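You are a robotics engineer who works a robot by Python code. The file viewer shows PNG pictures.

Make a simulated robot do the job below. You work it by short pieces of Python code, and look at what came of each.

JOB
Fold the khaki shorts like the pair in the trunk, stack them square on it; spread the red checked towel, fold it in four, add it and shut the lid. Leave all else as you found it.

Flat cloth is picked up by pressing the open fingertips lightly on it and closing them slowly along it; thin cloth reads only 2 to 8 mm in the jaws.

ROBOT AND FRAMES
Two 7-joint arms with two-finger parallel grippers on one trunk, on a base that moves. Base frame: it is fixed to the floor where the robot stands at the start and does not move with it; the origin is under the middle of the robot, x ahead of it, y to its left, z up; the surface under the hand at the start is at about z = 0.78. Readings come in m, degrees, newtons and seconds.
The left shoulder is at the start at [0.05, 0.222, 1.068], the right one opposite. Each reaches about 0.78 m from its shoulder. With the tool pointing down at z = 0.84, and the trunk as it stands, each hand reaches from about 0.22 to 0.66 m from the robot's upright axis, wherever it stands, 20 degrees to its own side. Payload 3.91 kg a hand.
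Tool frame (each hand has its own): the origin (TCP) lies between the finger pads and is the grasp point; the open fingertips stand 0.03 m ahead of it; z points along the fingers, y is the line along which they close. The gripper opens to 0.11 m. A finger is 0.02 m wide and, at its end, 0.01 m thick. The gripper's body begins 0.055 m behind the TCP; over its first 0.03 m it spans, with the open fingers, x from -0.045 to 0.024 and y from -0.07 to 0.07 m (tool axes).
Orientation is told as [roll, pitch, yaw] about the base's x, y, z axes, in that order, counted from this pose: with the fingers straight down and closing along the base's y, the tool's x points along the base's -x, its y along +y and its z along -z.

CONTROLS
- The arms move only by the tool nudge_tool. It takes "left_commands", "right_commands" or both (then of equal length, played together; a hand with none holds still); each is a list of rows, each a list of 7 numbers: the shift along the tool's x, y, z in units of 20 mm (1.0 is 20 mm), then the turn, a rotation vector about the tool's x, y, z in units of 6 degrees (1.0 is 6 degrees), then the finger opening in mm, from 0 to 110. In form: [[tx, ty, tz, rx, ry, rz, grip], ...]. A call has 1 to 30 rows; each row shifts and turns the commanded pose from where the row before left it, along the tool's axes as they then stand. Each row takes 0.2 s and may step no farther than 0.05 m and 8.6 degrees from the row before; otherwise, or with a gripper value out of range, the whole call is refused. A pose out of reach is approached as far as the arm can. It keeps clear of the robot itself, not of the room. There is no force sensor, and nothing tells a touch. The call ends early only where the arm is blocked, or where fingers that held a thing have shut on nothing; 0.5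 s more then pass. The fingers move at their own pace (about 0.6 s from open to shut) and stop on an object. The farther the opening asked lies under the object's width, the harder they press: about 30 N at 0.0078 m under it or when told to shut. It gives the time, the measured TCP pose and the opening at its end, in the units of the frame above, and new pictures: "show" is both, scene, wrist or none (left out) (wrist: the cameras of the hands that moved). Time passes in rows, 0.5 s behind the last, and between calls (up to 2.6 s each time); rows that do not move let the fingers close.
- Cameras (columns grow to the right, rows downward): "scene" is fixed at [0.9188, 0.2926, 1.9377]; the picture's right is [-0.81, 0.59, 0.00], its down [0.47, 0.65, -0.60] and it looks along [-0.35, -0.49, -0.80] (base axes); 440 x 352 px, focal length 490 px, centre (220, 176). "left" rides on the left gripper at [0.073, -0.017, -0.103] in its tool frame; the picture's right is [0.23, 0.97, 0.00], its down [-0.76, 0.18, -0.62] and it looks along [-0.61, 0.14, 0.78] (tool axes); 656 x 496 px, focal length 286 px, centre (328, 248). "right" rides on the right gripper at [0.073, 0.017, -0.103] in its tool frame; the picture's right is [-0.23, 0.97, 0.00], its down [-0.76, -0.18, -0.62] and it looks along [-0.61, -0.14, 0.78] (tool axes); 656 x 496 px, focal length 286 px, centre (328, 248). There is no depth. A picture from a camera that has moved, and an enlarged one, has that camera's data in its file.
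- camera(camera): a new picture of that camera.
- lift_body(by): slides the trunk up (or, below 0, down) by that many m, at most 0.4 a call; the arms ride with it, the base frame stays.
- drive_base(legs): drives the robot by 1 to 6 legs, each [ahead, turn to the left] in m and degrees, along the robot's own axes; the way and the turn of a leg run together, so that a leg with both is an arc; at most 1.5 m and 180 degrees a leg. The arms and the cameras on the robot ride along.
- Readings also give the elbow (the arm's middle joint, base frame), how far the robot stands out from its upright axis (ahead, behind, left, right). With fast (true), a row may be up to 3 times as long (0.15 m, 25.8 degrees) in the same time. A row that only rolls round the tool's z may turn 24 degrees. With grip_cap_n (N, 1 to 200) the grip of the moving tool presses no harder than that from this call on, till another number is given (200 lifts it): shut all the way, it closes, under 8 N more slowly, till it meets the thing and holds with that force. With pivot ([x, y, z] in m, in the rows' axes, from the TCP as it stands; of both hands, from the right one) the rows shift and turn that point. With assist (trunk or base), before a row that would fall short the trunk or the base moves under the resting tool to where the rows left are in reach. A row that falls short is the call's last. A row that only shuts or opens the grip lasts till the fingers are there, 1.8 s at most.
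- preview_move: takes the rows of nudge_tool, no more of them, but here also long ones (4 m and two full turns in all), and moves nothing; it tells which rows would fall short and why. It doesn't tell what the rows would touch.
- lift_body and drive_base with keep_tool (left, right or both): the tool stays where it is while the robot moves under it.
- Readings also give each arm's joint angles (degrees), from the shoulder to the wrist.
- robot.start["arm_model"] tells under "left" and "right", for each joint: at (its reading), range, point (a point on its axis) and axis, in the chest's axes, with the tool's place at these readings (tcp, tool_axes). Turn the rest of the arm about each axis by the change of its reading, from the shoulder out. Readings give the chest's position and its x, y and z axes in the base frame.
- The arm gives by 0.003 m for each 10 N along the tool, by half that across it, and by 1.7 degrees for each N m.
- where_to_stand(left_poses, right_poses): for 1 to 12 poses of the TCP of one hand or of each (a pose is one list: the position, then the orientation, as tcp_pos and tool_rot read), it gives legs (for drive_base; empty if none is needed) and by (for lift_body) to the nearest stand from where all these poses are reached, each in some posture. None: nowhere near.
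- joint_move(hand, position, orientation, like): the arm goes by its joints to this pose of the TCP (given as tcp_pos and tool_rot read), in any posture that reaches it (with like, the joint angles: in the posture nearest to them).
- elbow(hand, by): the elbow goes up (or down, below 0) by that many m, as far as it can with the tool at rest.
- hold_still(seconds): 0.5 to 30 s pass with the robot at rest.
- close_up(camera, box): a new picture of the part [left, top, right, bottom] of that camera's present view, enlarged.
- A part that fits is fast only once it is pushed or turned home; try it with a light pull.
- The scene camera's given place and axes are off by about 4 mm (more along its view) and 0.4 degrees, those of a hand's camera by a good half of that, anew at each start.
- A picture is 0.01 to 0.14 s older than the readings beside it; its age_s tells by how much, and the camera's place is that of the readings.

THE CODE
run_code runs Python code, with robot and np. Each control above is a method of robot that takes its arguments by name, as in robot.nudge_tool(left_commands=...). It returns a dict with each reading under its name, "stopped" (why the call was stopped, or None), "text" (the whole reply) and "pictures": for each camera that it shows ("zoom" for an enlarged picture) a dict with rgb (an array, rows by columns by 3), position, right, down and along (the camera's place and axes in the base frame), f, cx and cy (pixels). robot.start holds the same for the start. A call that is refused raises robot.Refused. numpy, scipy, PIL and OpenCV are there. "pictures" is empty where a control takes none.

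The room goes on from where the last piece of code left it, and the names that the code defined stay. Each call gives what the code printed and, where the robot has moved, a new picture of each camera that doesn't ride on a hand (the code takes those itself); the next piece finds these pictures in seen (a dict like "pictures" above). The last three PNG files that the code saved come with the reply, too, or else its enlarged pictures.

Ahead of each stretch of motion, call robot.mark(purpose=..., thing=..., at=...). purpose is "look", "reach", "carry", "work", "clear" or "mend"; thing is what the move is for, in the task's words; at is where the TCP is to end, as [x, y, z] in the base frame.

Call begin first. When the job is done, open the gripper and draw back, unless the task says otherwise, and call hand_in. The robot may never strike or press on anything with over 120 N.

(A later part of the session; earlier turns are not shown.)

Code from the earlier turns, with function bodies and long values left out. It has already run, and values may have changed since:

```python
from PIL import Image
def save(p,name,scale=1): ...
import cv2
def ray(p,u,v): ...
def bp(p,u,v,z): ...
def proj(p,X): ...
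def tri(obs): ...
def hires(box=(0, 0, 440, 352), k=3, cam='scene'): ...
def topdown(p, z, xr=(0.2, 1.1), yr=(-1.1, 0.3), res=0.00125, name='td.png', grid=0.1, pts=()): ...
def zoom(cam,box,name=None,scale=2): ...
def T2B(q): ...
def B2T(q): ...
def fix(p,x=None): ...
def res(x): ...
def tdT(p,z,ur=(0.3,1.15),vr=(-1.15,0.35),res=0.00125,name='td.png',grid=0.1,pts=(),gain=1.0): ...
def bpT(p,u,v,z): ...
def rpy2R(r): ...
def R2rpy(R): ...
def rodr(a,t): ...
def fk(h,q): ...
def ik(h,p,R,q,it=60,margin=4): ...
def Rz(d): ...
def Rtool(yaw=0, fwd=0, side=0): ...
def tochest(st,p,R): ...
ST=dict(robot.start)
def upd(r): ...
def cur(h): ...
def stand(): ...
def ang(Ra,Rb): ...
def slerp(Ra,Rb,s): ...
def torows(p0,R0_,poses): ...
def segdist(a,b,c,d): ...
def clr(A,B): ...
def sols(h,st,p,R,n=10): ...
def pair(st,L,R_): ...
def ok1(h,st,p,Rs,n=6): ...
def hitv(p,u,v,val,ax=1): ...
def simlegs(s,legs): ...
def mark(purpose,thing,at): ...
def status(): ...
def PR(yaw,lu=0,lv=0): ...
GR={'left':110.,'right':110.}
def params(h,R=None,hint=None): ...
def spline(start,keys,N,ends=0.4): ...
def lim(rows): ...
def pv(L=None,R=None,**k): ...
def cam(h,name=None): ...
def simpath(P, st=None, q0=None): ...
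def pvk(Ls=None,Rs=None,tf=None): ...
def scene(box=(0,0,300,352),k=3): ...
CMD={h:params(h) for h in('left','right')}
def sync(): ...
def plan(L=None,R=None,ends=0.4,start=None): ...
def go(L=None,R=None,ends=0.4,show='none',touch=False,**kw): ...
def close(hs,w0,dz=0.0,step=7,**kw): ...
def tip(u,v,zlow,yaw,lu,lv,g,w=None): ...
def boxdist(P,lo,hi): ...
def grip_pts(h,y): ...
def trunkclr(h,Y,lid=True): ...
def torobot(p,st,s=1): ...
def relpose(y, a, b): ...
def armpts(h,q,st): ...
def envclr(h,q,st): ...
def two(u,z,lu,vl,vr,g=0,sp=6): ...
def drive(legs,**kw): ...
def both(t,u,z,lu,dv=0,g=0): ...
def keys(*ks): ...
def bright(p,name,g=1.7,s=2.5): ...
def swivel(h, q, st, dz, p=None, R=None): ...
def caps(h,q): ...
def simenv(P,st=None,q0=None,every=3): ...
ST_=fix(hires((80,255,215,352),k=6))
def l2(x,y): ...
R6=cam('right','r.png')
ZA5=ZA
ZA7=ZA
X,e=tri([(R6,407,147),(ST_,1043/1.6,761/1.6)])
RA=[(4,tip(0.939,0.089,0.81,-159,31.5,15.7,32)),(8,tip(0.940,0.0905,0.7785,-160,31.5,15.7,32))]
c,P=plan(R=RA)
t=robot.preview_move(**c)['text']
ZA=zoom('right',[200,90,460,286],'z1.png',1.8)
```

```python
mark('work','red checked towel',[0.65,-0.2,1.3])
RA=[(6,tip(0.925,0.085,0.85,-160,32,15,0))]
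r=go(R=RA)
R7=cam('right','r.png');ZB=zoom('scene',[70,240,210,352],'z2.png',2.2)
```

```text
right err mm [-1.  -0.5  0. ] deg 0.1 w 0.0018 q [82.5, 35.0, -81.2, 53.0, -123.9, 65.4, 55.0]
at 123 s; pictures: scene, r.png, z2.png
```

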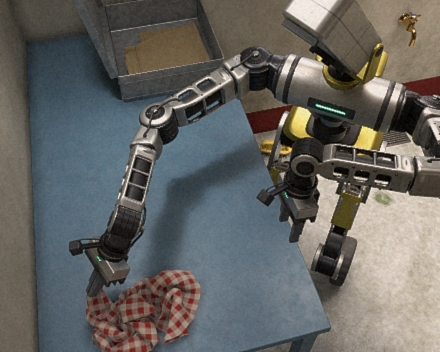

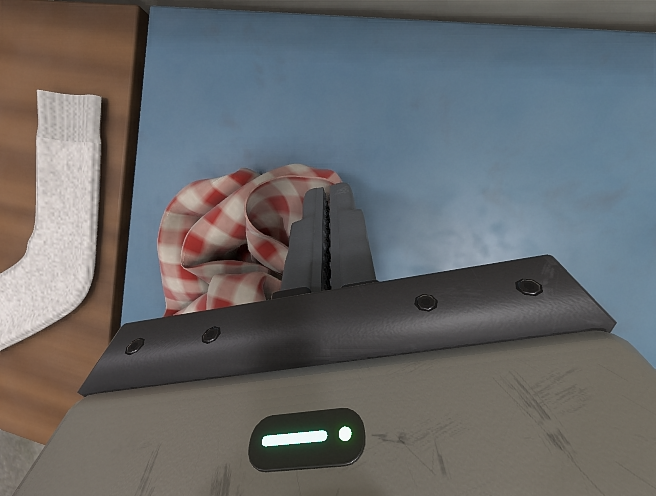

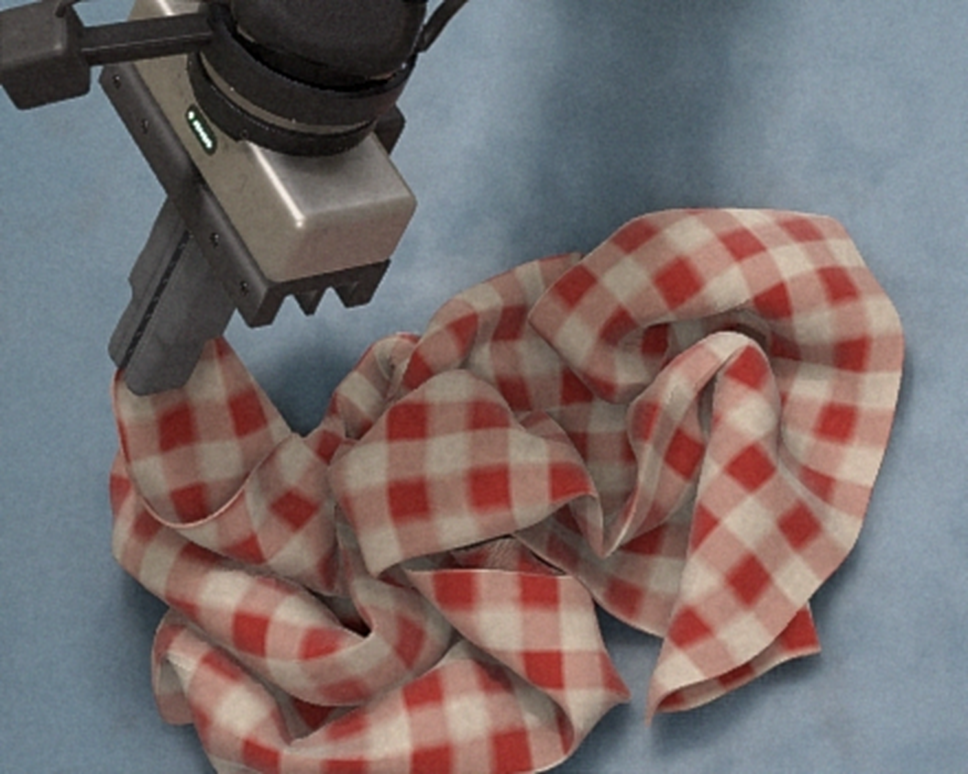

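```python
ZA=zoom('right',[270,140,390,231],'z1.png',1.2)
RA=[(7,tip(0.88,0.06,1.0,-160,42,18,0)),(16,tip(0.78,-0.06,1.15,-160,56,22,0))]
c,P=plan(R=RA);t=robot.preview_move(**c)['text'];print(t,lim(c['right_commands']));simenv(P,every=4)
if t.startswith('every'):
    r=go(R=RA)
    R7=cam('right','r.png');ZB=zoom('scene',[60,160,300,352],'z2.png',2.5)
```

```text
every row is in reach (np.float64(0.0291), np.float64(1.94))
4 e0.000 aa0.185 body 0.190 0.229 L [0.695, 0.608, 0.878] R [0.272, 0.255, 0.601] [115, 17, -94, 96, -76, 88, 28] [89, 41, -81, 69, -127, 74, 62]
8 e0.000 aa0.153 body 0.190 0.235 L [0.695, 0.608, 0.878] R [0.246, 0.255, 0.601] [115, 17, -94, 96, -76, 88, 28] [97, 46, -80, 84, -130, 85, 66]
12 e0.000 aa0.152 body 0.190 0.242 L [0.695, 0.608, 0.878] R [0.201, 0.255, 0.583] [115, 17, -94, 96, -76, 88, 28] [105, 55, -77, 104, -130, 97, 70]
16 e0.000 aa0.163 body 0.190 0.227 L [0.695, 0.608, 0.878] R [0.176, 0.255, 0.552] [115, 17, -94, 96, -76, 88, 28] [111, 60, -73, 116, -127, 106, 71]
right err mm [0.9 0.6 0.7] deg 0.1 w 0.0018 q [112.3, 59.8, -74.3, 115.6, -126.2, 105.4, 70.8]
at 127 s; pictures: scene, z1.png, r.png, z2.png
```

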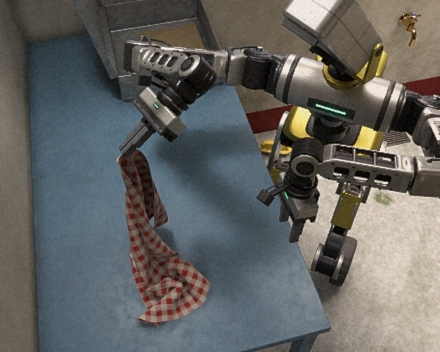

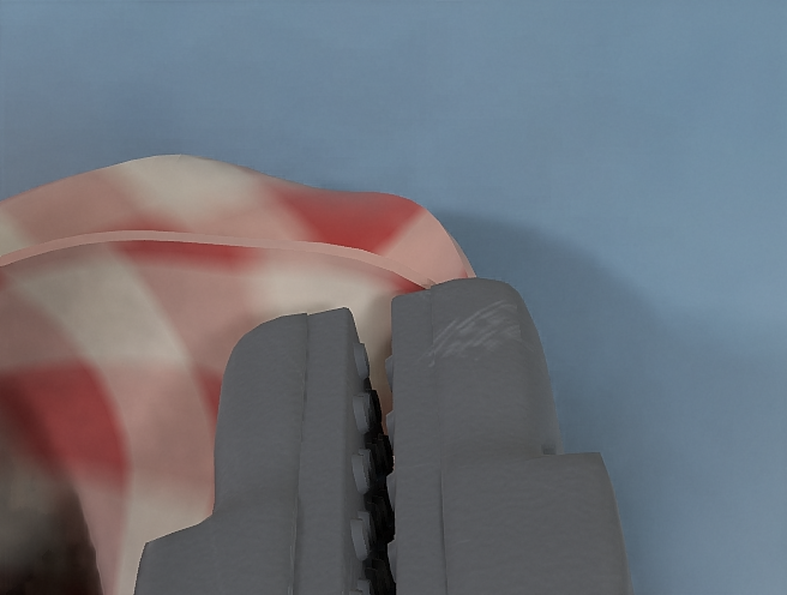

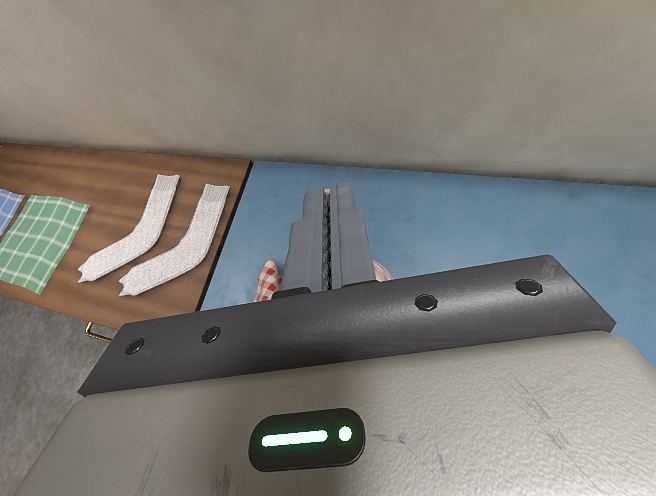

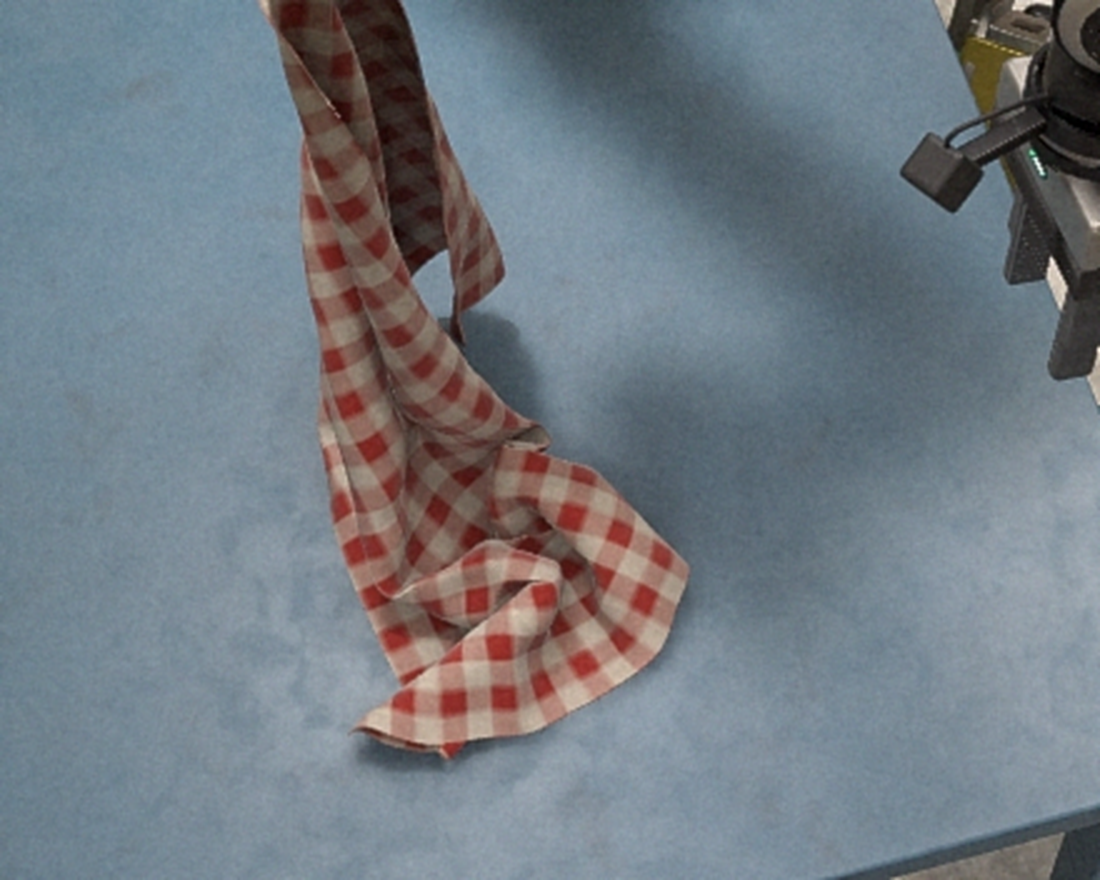

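```python
ZB=zoom('scene',[95,140,220,240],None);bright(ZB,'z2.png',1.4,2.5);ZBf=fix(ZB)
ZC=zoom('scene',[135,195,185,245],None);bright(ZC,'z1.png',1.5,2.2);ZCf=fix(ZC)
status()
p,R=cur('right');tp=p+R[:,2]*0.03;print(tp,proj(ZBf,T2B(tp))*2.5)
for z in(0.80,0.83,0.86,0.89,0.92):
    X=bpT(fix(robot.start['pictures']['scene']),60+462/2.5/1.8333,160+345/2.5/1.8333,z);print(X.round(3),np.linalg.norm(X-tp).round(3))
```

```text
left T [0.4579 0.101  1.0105] z-axis [ 0.11  0.14 -0.98] y-axis [ 0.02 -0.99 -0.14] w 0.0508 q [114.6, 16.6, -94.5, 96.6, -76.1, 88.3, 28.1]
right T [ 0.7567 -0.0689  1.1744] z-axis [ 0.81  0.32 -0.5 ] y-axis [ 0.35 -0.93 -0.02] w 0.0018 q [112.3, 59.8, -74.3, 115.6, -126.2, 105.4, 70.8]
stand [ 0.204 -0.234 51.5    1.07 ] clock 126.6 trunk [-0.311, 0.171]
[ 0.78090788 -0.05941511  1.15941544] [240.62693978 119.49453084]
[ 0.736 -0.064  0.8  ] 0.362
[ 0.737 -0.047  0.83 ] 0.333
[ 0.737 -0.029  0.86 ] 0.304
[ 0.737 -0.011  0.89 ] 0.277
[0.738 0.007 0.92 ] 0.252
at 130 s; pictures: z2.png, z1.png
```

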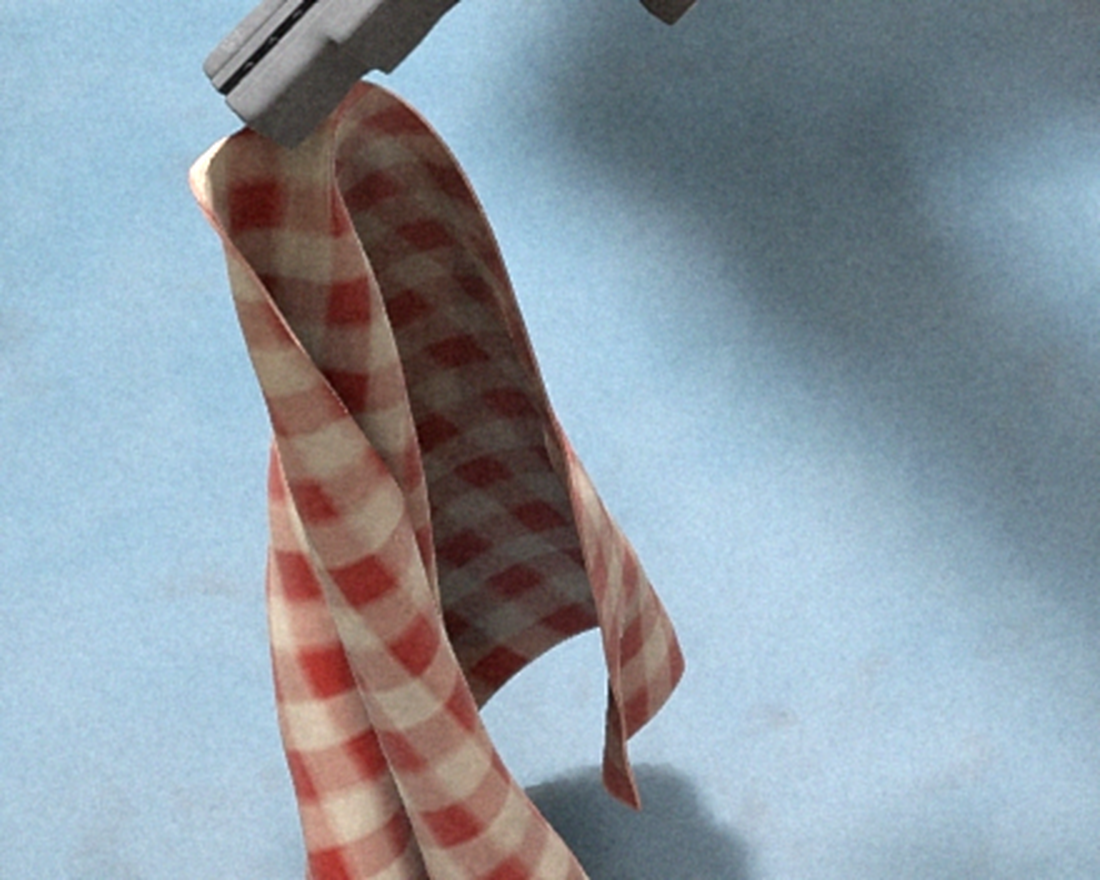

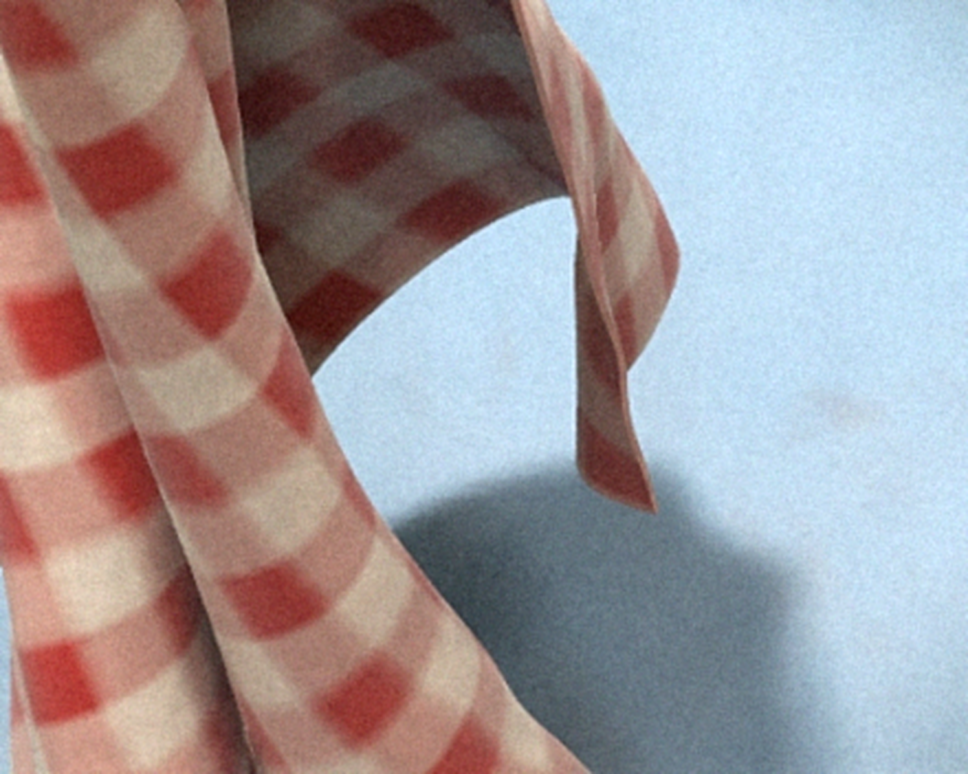

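```python
def aim(u,v,z,az,el,g,h):
    # fingertip centre at (u,v,z), fingers toward azimuth az, el degrees below level, camera on top
    lean=90-el;yaw=az+180 if h=='left' else az-180
    lu,lv=lean*np.cos(np.radians(az)),lean*np.sin(np.radians(az));c=PR(yaw,lu,lv)[:,2]*0.03
    return [u-c[0],v-c[1],z-c[2],yaw,lu,lv,g]
RA=[(9,aim(0.72,0.0,1.27,50,20,0,'right')),(20,aim(0.66,0.05,1.34,80,12,0,'right'))]
LA=[(20,aim(0.48,0.11,1.02,-12,15,60,'left'))]
c,P=plan(LA,RA);t=robot.preview_move(**c)['text'];print(t,lim(c['right_commands']),lim(c['left_commands']));simenv(P,every=4)
```

```text
every row is in reach (np.float64(0.0174), np.float64(4.17)) (np.float64(0.0015), np.float64(4.62))
4 e0.000 aa0.178 body 0.191 0.232 L [0.709, 0.608, 0.878] R [0.18, 0.255, 0.554] [113, 23, -92, 103, -80, 80, 28] [115, 58, -70, 114, -121, 99, 63]
8 e0.000 aa0.207 body 0.185 0.222 L [0.73, 0.608, 0.878] R [0.189, 0.255, 0.561] [108, 34, -89, 113, -86, 67, 26] [118, 56, -66, 110, -117, 90, 52]
12 e0.000 aa0.244 body 0.180 0.226 L [0.749, 0.608, 0.878] R [0.197, 0.255, 0.569] [101, 45, -87, 121, -95, 49, 24] [118, 54, -62, 106, -111, 82, 42]
16 e0.000 aa0.284 body 0.177 0.239 L [0.751, 0.608, 0.878] R [0.205, 0.255, 0.579] [93, 52, -85, 126, -105, 32, 23] [117, 52, -58, 100, -102, 74, 32]
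20 e0.000 aa0.310 body 0.178 0.238 L [0.752, 0.608, 0.878] R [0.212, 0.255, 0.587] [86, 55, -84, 127, -113, 20, 24] [115, 51, -56, 97, -97, 69, 26]
at 130 s; pictures: scene
```

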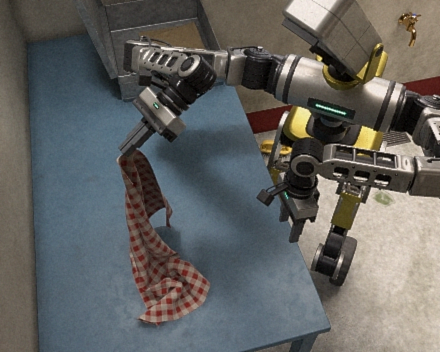

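```python
mark('reach','red checked towel',[0.60,0.06,1.03])
r=go(LA,RA)
L7=cam('left','l.png');ZB=zoom('scene',[110,130,360,330],None);bright(ZB,'z2.png',1.3,2.5);ZBf=fix(ZB)
```

```text
left err mm [-0.  -0.1  0. ] deg 0.2 w 0.0596 q [85.2, 54.8, -82.7, 126.8, -113.1, 21.2, 23.7]
right err mm [ 0.6  0.6 -0.4] deg 0.1 w 0.0016 q [114.9, 51.0, -55.5, 96.7, -97.2, 68.9, 25.7]
at 135 s; pictures: scene, l.png, z2.png
```

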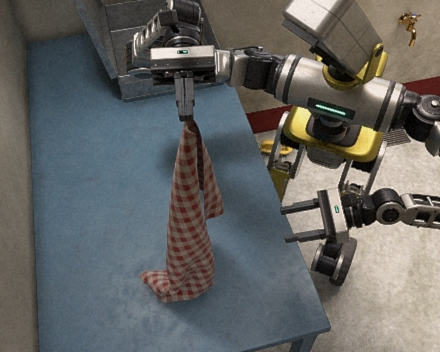

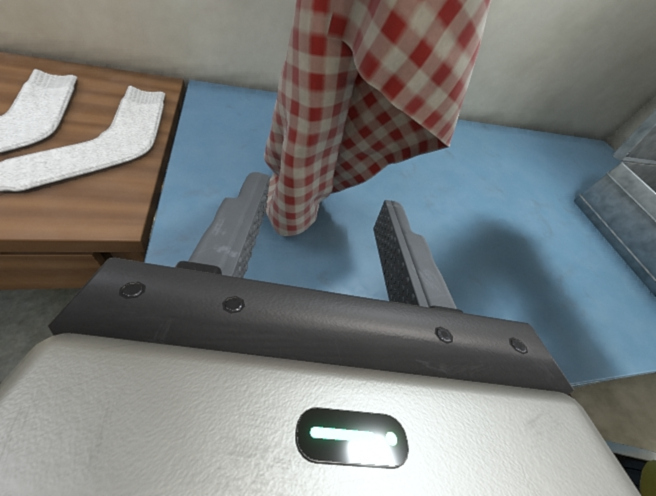

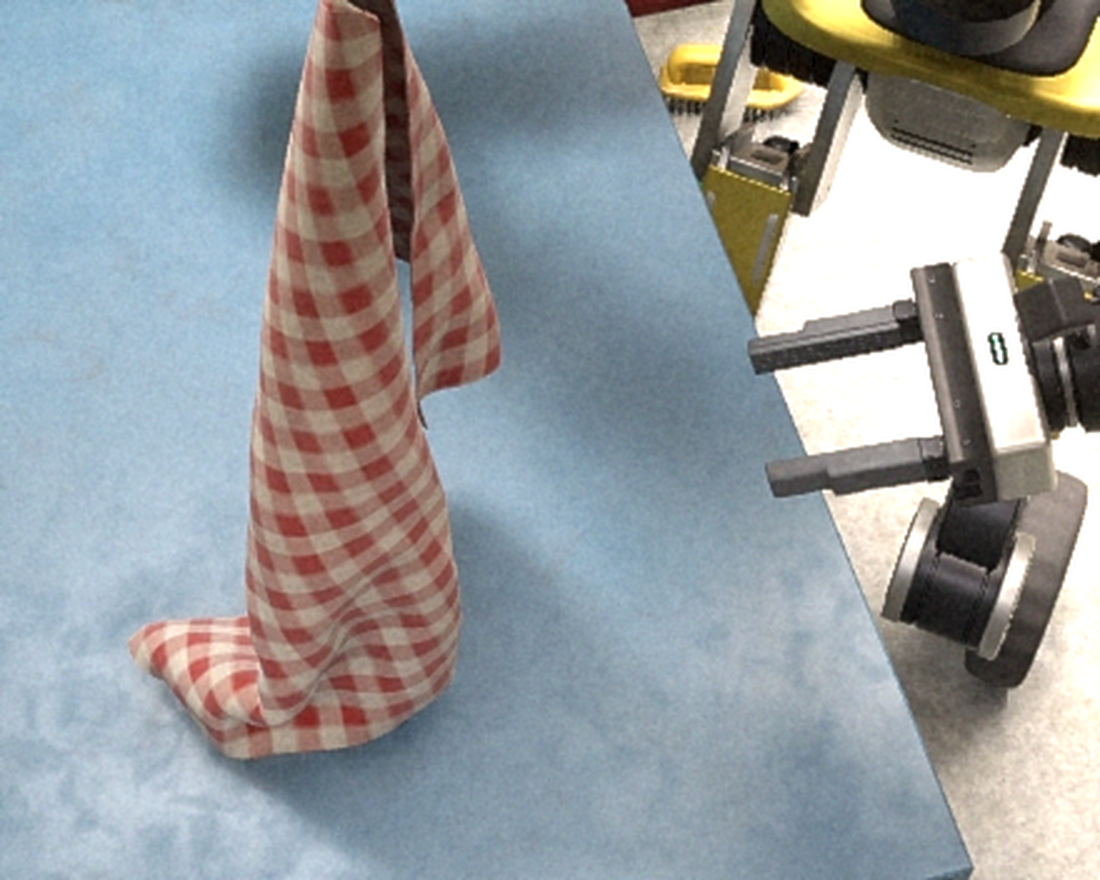

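```python
ZA=zoom('left',[270,0,510,181],None);bright(ZA,'z1.png',1.3,1.8)
ZC=zoom('scene',[185,180,235,240],None);bright(ZC,'z2.png',1.4,2.5);ZCf=fix(ZC)
print(ST['clock'])
```

```text
134.6
at 136 s; pictures: z1.png, z2.png
```

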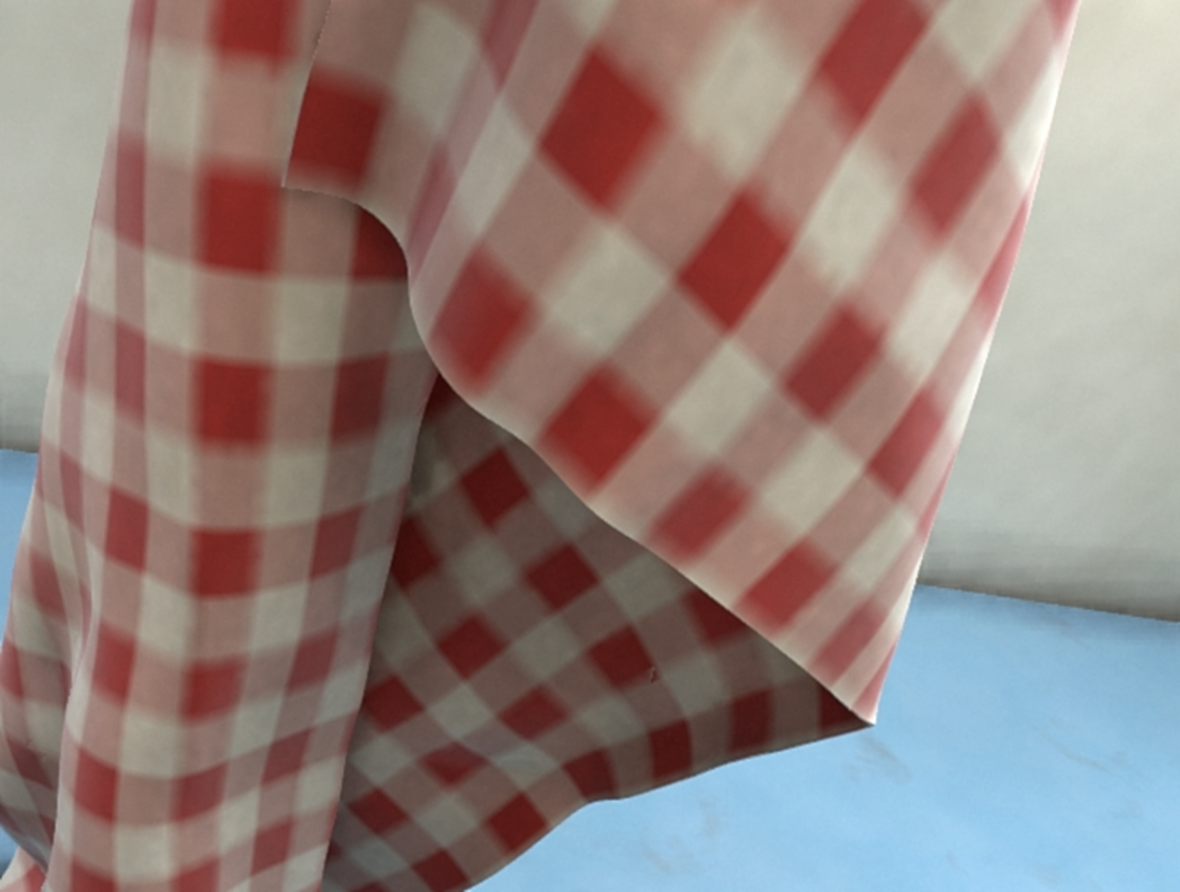

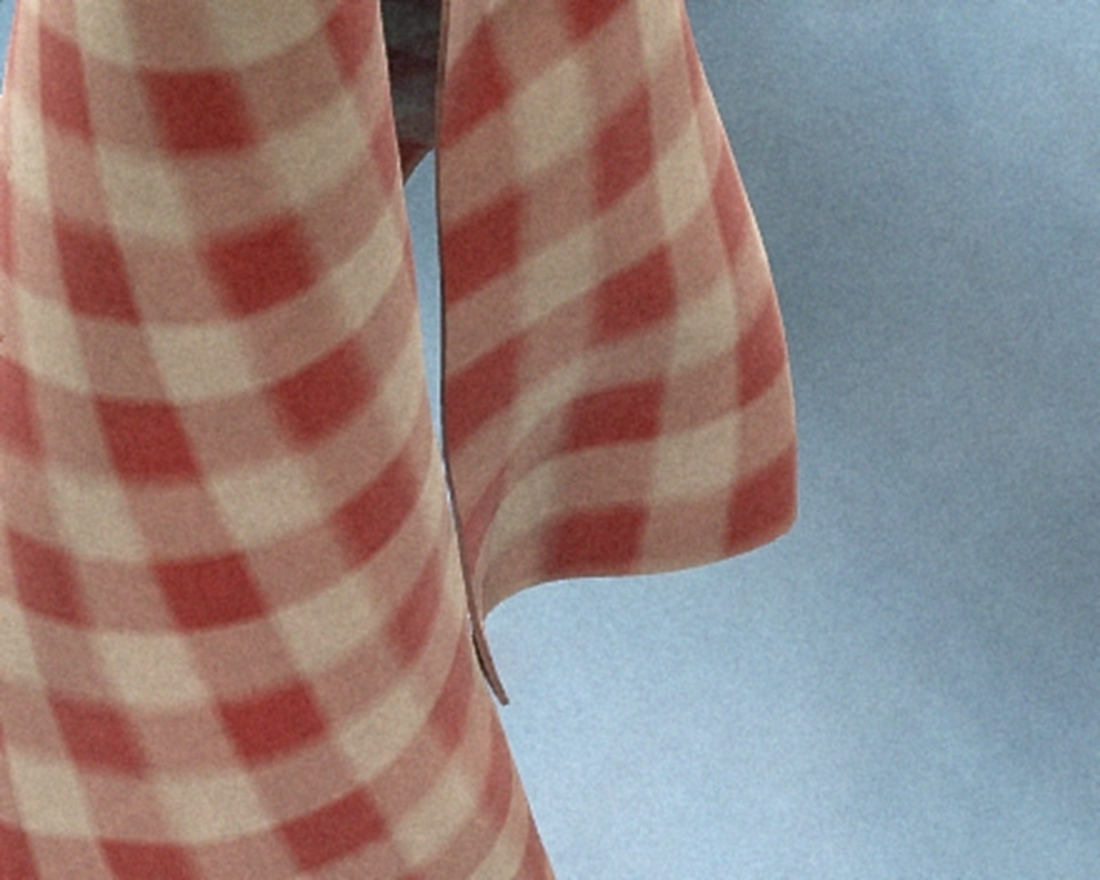

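```python
for nm,a,b in[('B',(283,186),(507,703)),('red2',(480,325),(598,540)),('red3',(597,425),(765,505)),('edge2',(470,403),(598,577)),('edge3',(592,505),(775,535)),('r2up',(600,125),(615,412))]:
    X,e=tri([(ZA,a[0]/1.8,a[1]/1.8),(ZCf,b[0]/2.5,b[1]/2.5)]);print(nm,B2T(X).round(4),e)
p,R=cur('right');tp=p+R[:,2]*0.03;print(tp)
X,e=tri([(L7,450,147),(ZCf,600/2.5,200/2.5)]);print(B2T(X),e)
for u in(0.62,0.66,0.70): print(u,hitv(ZA,875/1.8,722/1.8,u,0).round(3),hitv(ZA,420/1.8,400/1.8,u,0).round(3),hitv(ZA,100/1.8,200/1.8,u,0).round(3))
```

```text
B [0.642  0.0889 1.0408] [array([10.1, -4.3]), array([1.6, 8.8])]
red2 [0.6215 0.0585 1.0329] [array([ 3.6, -1.4]), array([0.3, 3.2])]
red3 [0.5943 0.0503 1.0298] [array([-16.8,   5.4]), array([ -0.7, -12.6])]
edge2 [0.6213 0.0567 1.0207] [array([ 1.7, -0.7]), array([0.1, 1.6])]
edge3 [0.5921 0.0478 1.0182] [array([-19.2,   5.8]), array([ -0.9, -14.7])]
r2up [0.6175 0.0533 1.0621] [array([-4.7,  1.8]), array([-0.1, -3.2])]
[0.66057471 0.05055452 1.33951168]
[ 0.59759094 -0.03678122  0.98428069] [array([-2.5,  0.4]), array([ 0.5, -5.4])]
0.62 [ 0.62  -0.055  0.971] [0.62  0.066 1.02 ] [0.62  0.123 1.04 ]
0.66 [ 0.66  -0.089  0.945] [0.66  0.053 1.003] [0.66  0.119 1.026]
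0.7 [ 0.7   -0.123  0.92 ] [0.7   0.039 0.986] [0.7   0.114 1.012]
at 136 s; pictures: none, as the robot has not moved
```

```python
RA=[(5,aim(0.645,0.05,1.285,80,12,0,'right')),(16,aim(0.575,0.04,1.255,82,12,0,'right'))]
LA=[(7,aim(0.48,0.155,1.0,-32,14,50,'left')),(16,aim(0.505,0.17,0.965,-58,12,44,'left'))]
c,P=plan(LA,RA);t=robot.preview_move(**c)['text'];print(t,lim(c['right_commands']),lim(c['left_commands']));simenv(P,every=4)
if t.startswith('every'):
    r=go(LA,RA)
    L7=cam('left','l.png');ZB=zoom('scene',[130,150,330,310],None);bright(ZB,'z2.png',1.3,2.5);ZBf=fix(ZB)
```

```text
every row is in reach (np.float64(0.0144), np.float64(0.25)) (np.float64(0.0104), np.float64(3.48))
4 e0.000 aa0.302 body 0.220 0.243 L [0.777, 0.608, 0.878] R [0.191, 0.255, 0.568] [79, 54, -77, 114, -59, 26, -36] [110, 56, -56, 107, -100, 65, 31]
8 e0.000 aa0.298 body 0.236 0.224 L [0.797, 0.608, 0.878] R [0.184, 0.255, 0.562] [70, 48, -66, 97, -42, 47, -62] [108, 58, -57, 114, -103, 64, 37]
12 e0.000 aa0.284 body 0.223 0.196 L [0.8, 0.608, 0.878] R [0.185, 0.255, 0.562] [70, 37, -65, 77, -37, 67, -74] [109, 57, -57, 120, -105, 65, 43]
16 e0.000 aa0.283 body 0.209 0.177 L [0.8, 0.608, 0.878] R [0.187, 0.255, 0.565] [72, 26, -65, 59, -35, 83, -83] [109, 57, -56, 123, -106, 66, 47]
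left err mm [ 0.6 -0.7  0.8] deg 0.4 w 0.0436 q [72.6, 26.2, -66.1, 58.8, -34.2, 82.8, -83.2]
right err mm [0.  0.1 0.6] deg 0.2 w 0.0016 q [109.5, 56.7, -56.4, 122.8, -105.0, 66.2, 46.3]
at 140 s; pictures: scene, l.png, z2.png
```

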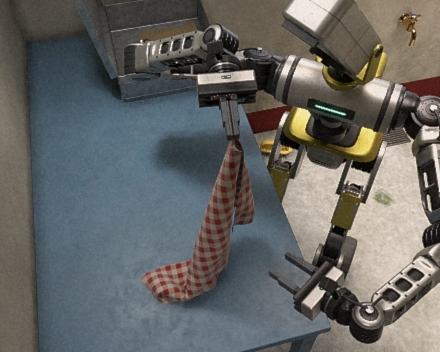

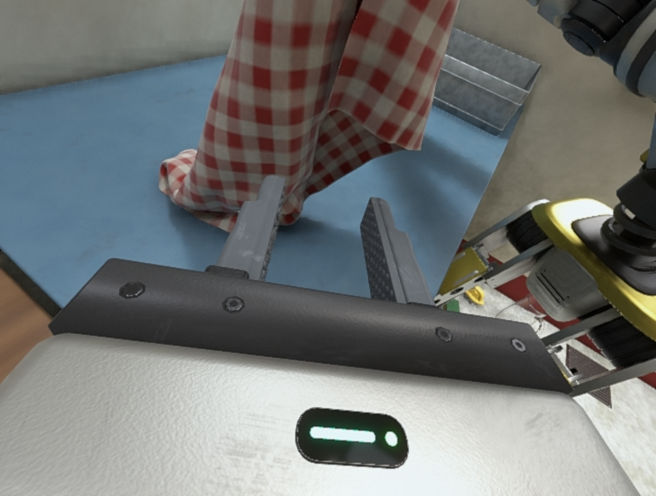

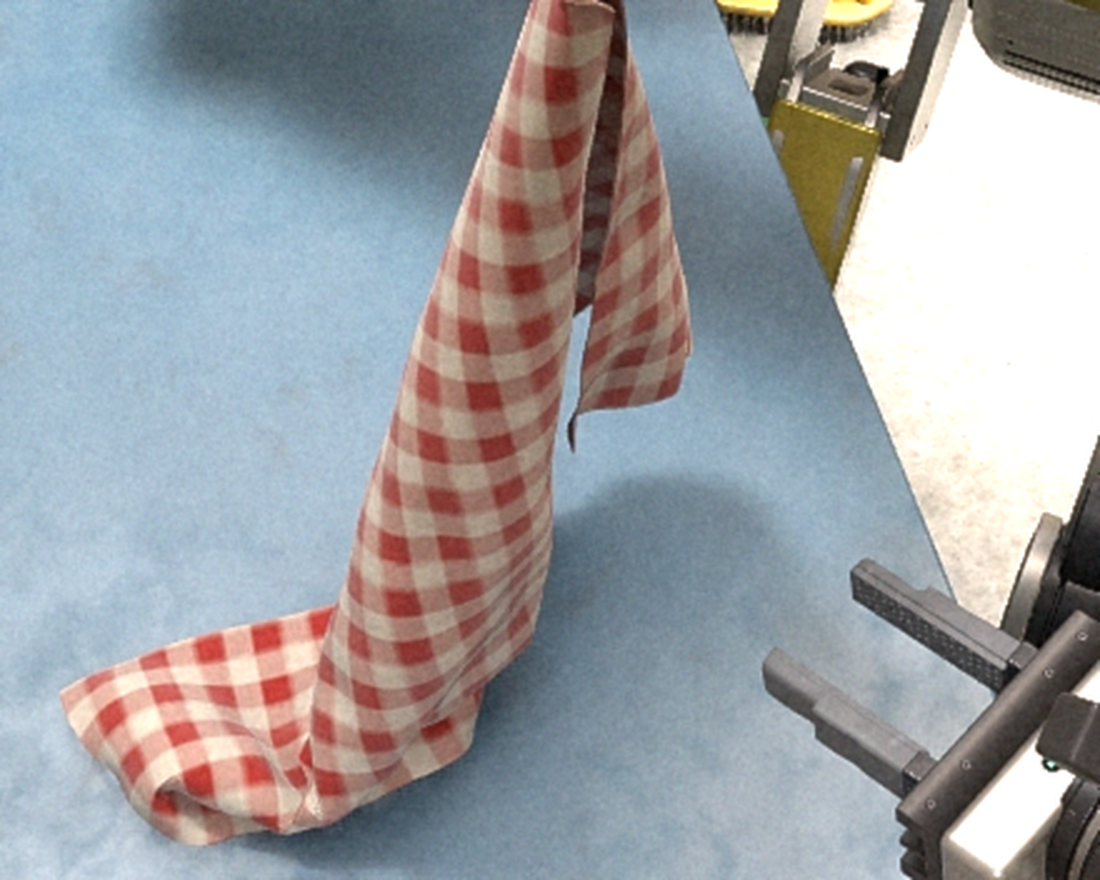

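```python
ZA=zoom('left',[240,20,460,186],None);bright(ZA,'z1.png',1.3,1.8)
ZC=zoom('scene',[205,195,305,295],None);ZCf=fix(ZC)
im=cv2.resize(np.clip(np.asarray(ZC['rgb']).astype(float)*1.4,0,255).astype(np.uint8),None,fx=3,fy=3,interpolation=cv2.INTER_CUBIC)
p,R=cur('left');w=ST['left_gripper_width']/2
for x in(-0.01,0.01):
    for y in(-w,w):
        uv=proj(ZCf,T2B(p+R@np.array([x,y,0.03])))*3;cv2.circle(im,tuple(int(round(a)) for a in uv),3,(0,255,0),1)
Image.fromarray(im).save('z2.png')
```

```text
at 140 s; pictures: z1.png, z2.png
```

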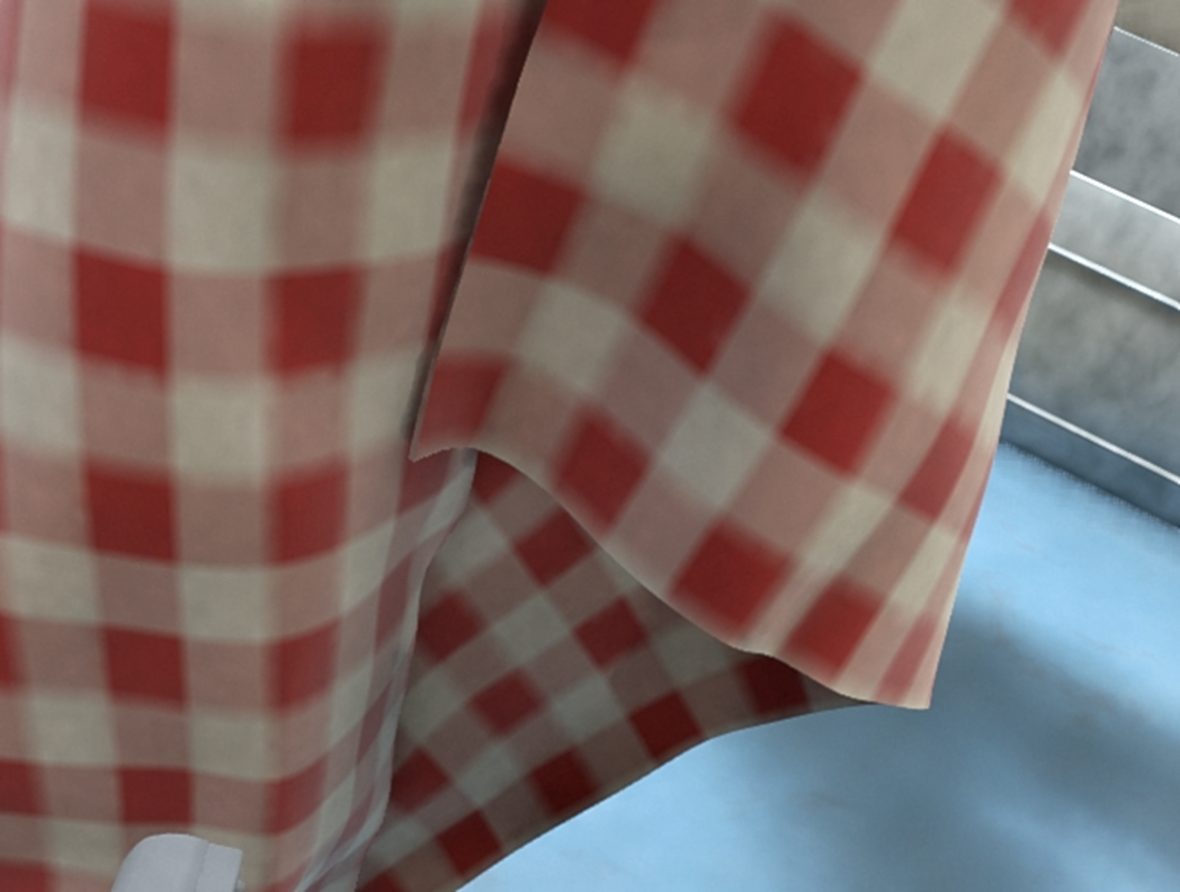

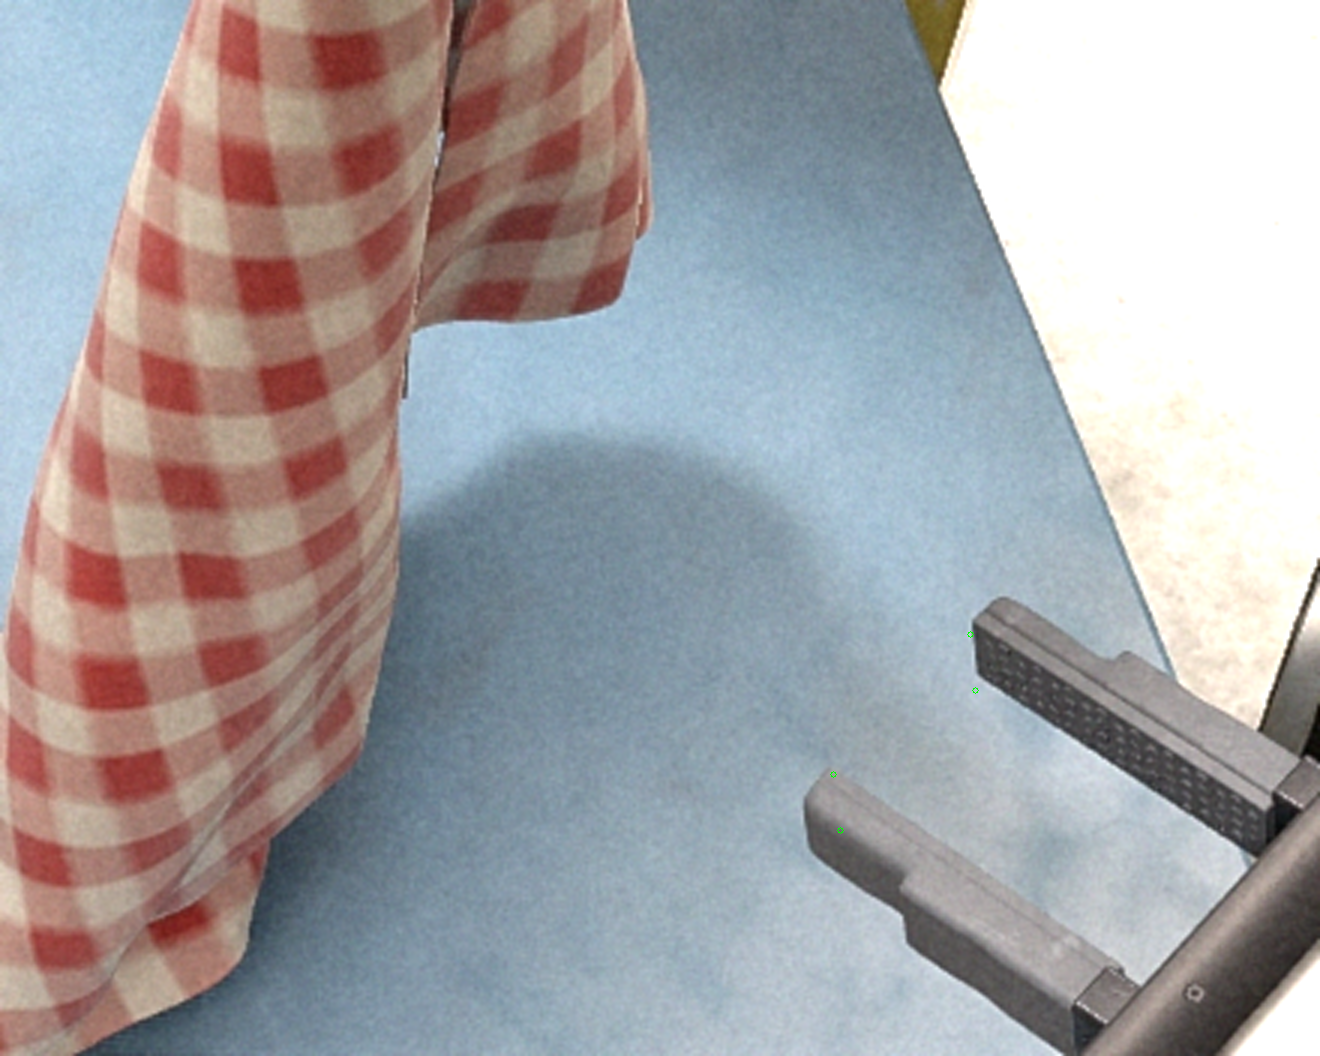

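```python
for nm,a,b in[('B',(412,460),(405,398)),('red2',(598,470),(490,298)),('red3',(730,575),(598,290)),('r2up',(695,300),(515,222))]:
    X,e=tri([(ZA,a[0]/1.8,a[1]/1.8),(ZCf,b[0]/3,b[1]/3)]);print(nm,B2T(X).round(4),e)
for a in[(318,520),(130,510),(315,320),(120,310),(330,90)]:
    best=[]
    for b in[(350,58),(370,160),(385,240),(380,340),(292,385),(312,480),(268,285),(245,170),(240,45),(175,380),(190,485),(165,265),(325,550),(210,575),(100,580)]:
        X,e=tri([(ZA,a[0]/1.8,a[1]/1.8),(ZCf,b[0]/3,b[1]/3)]);best.append((round(float(np.abs(e).max()),1),b,B2T(X).round(3).tolist()))
    print(a,sorted(best)[:2])
print(CMD['left'],cur('left')[0]+cur('left')[1][:,2]*0.03)
```

```text
B [0.584  0.064  0.9554] [array([ 9.3, -3.1]), array([-2. ,  3.9])]
red2 [0.5604 0.0469 0.9599] [array([ 9.6, -2.5]), array([-2.4,  3.7])]
red3 [0.5348 0.0466 0.9543] [array([ 5.3, -1. ]), array([-1.5,  1.9])]
r2up [0.5547 0.0447 0.9866] [array([ 7.9, -1.8]), array([-2. ,  2.6])]
(318, 520) [(2.7, (312, 480), [0.603, 0.064, 0.935]), (8.2, (175, 380), [0.626, 0.024, 0.915])]
(130, 510) [(0.5, (210, 575), [0.63, 0.079, 0.929]), (10.8, (100, 580), [0.65, 0.062, 0.913])]
(315, 320) [(7.0, (175, 380), [0.627, 0.041, 0.953]), (9.1, (292, 385), [0.608, 0.061, 0.966])]
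(120, 310) [(4.6, (325, 550), [0.612, 0.103, 0.973]), (9.2, (190, 485), [0.634, 0.076, 0.96])]
(330, 90) [(5.8, (165, 265), [0.629, 0.036, 0.987]), (11.4, (292, 385), [0.609, 0.072, 0.996])]
[  0.49002977   0.19418866   0.972      121.68141281  41.14690679
 -66.61700152  44.        ] [0.50546731 0.16919523 0.96591639]
at 140 s; pictures: none, as the robot has not moved
```

```python
LA=[(5,aim(0.555,0.122,0.964,-69,14,34,'left')),(10,aim(0.574,0.076,0.964,-72,14,30,'left'))]
c,P=plan(LA);t=robot.preview_move(**c)['text'];print(t)
def look():
    global ZA,ZCf
    ZA=zoom('left',[230,100,430,251],None);bright(ZA,'z1.png',1.3,1.6)
    ZC=zoom('scene',[205,195,285,259],None);ZCf=fix(ZC);bright(ZC,'z2.png',1.4,2.5)
if t.startswith('every'):
    r=go(LA);look()
```

```text
every row is in reach
left err mm [ 0.1  0.4 -1.6] deg 0.4 w 0.0306 q [77.2, 4.7, -69.0, 41.9, -37.6, 89.9, -86.5]
at 143 s; pictures: scene, z1.png, z2.png
```

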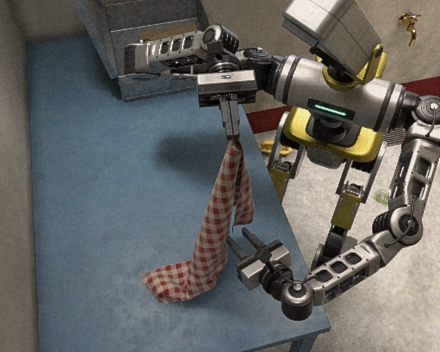

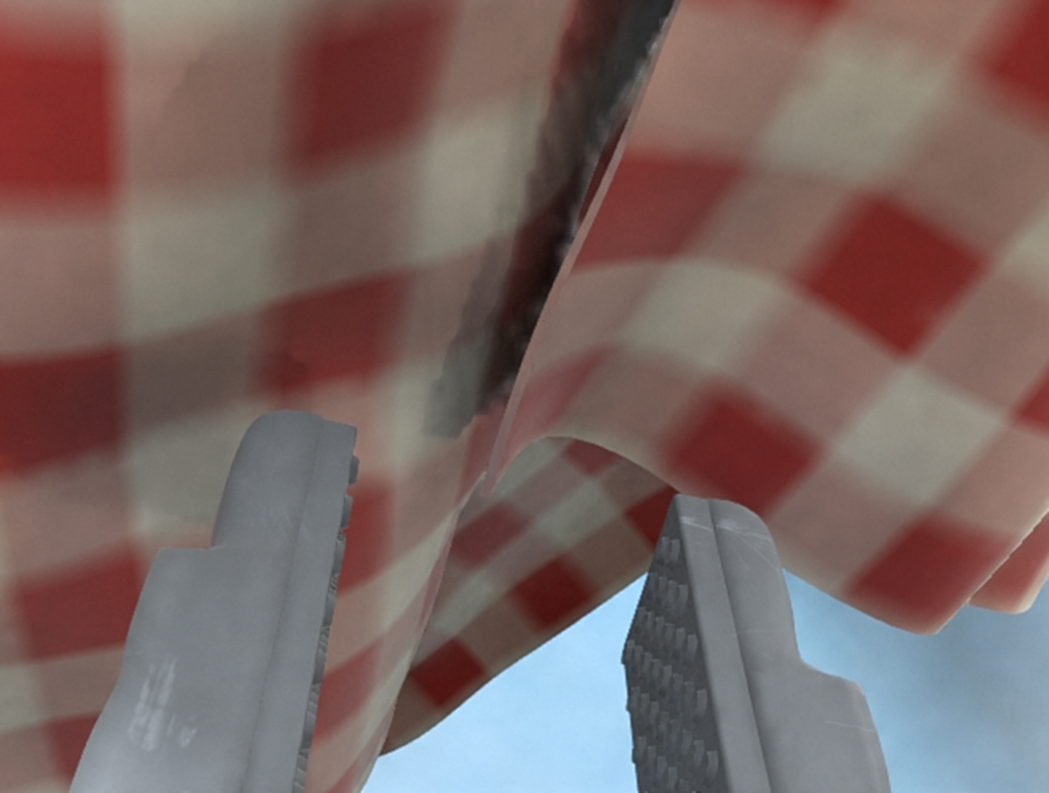

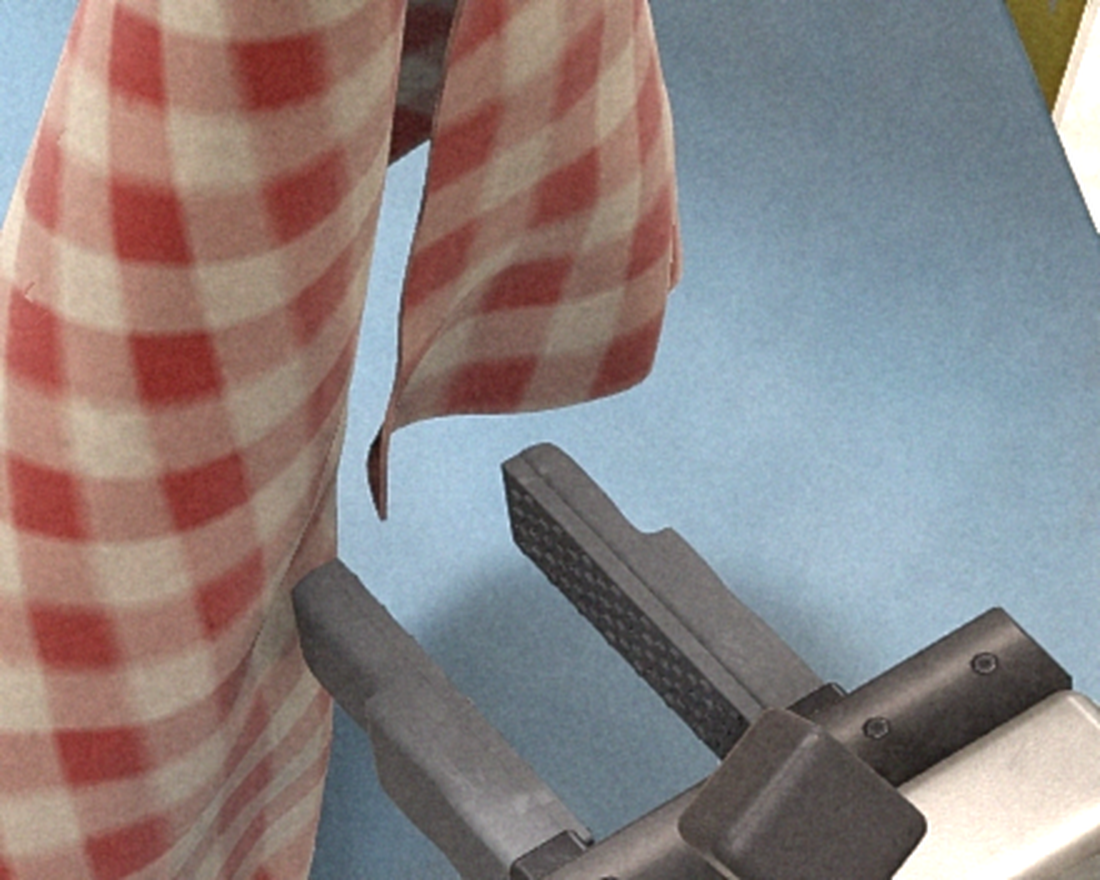

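```python
p,R=cur('left')
for nm,a,b in[('B',(488,497),(383,520)),('red2',(735,455),(485,388)),('bend',(560,437),(400,428)),('fingerN',(678,497),(502,465)),('fingerF',(355,428),(335,558))]:
    X,e=tri([(ZA,a[0]/1.6,a[1]/1.6),(ZCf,b[0]/2.5,b[1]/2.5)]);print(nm,B2T(X).round(4),'tool',(R.T@(B2T(X)-p)).round(4),e)
print(R.round(2))
```

```text
B [0.5791 0.0646 0.9557] tool [-0.0033 -0.001   0.044 ] [array([ 9.8, -3.2]), array([-2.5,  3.7])]
red2 [0.5566 0.0459 0.9593] tool [0.0027 0.0263 0.0536] [array([ 9.6, -0.3]), array([-3.4,  2.6])]
bend [0.5739 0.0504 0.9572] tool [0.001  0.0085 0.0551] [array([21.2, -5. ]), array([-6.2,  7.3])]
fingerN [0.5597 0.0653 0.9666] tool [0.0056 0.0173 0.0348] [array([12.3, -1.2]), array([-3.7,  3.3])]
fingerF [0.591  0.0771 0.9686] tool [ 0.0072 -0.0161  0.033 ] [array([12.5, -5.7]), array([-2.5,  4.8])]
[[ 0.08 -0.95  0.3 ]
 [-0.23 -0.31 -0.92]
 [ 0.97  0.   -0.25]]
at 143 s; pictures: none, as the robot has not moved
```

```python
def shift(h,dx=0,dy=0,dz=0,g=None):
    y=CMD[h].copy();y[:3]+=PR(*y[3:6])@np.array([dx,dy,dz]);y[6]=GR[h] if g is None else g;return y
LA=[(5,shift('left',0.004,0.003,0.028,24))]
r=go(LA);look()
```

```text
left err mm [-0.6  0.7 -0. ] deg 0.3 w 0.0216 q [76.0, 5.1, -71.0, 48.0, -36.7, 84.7, -85.2]
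at 145 s; pictures: scene, z1.png, z2.png
```

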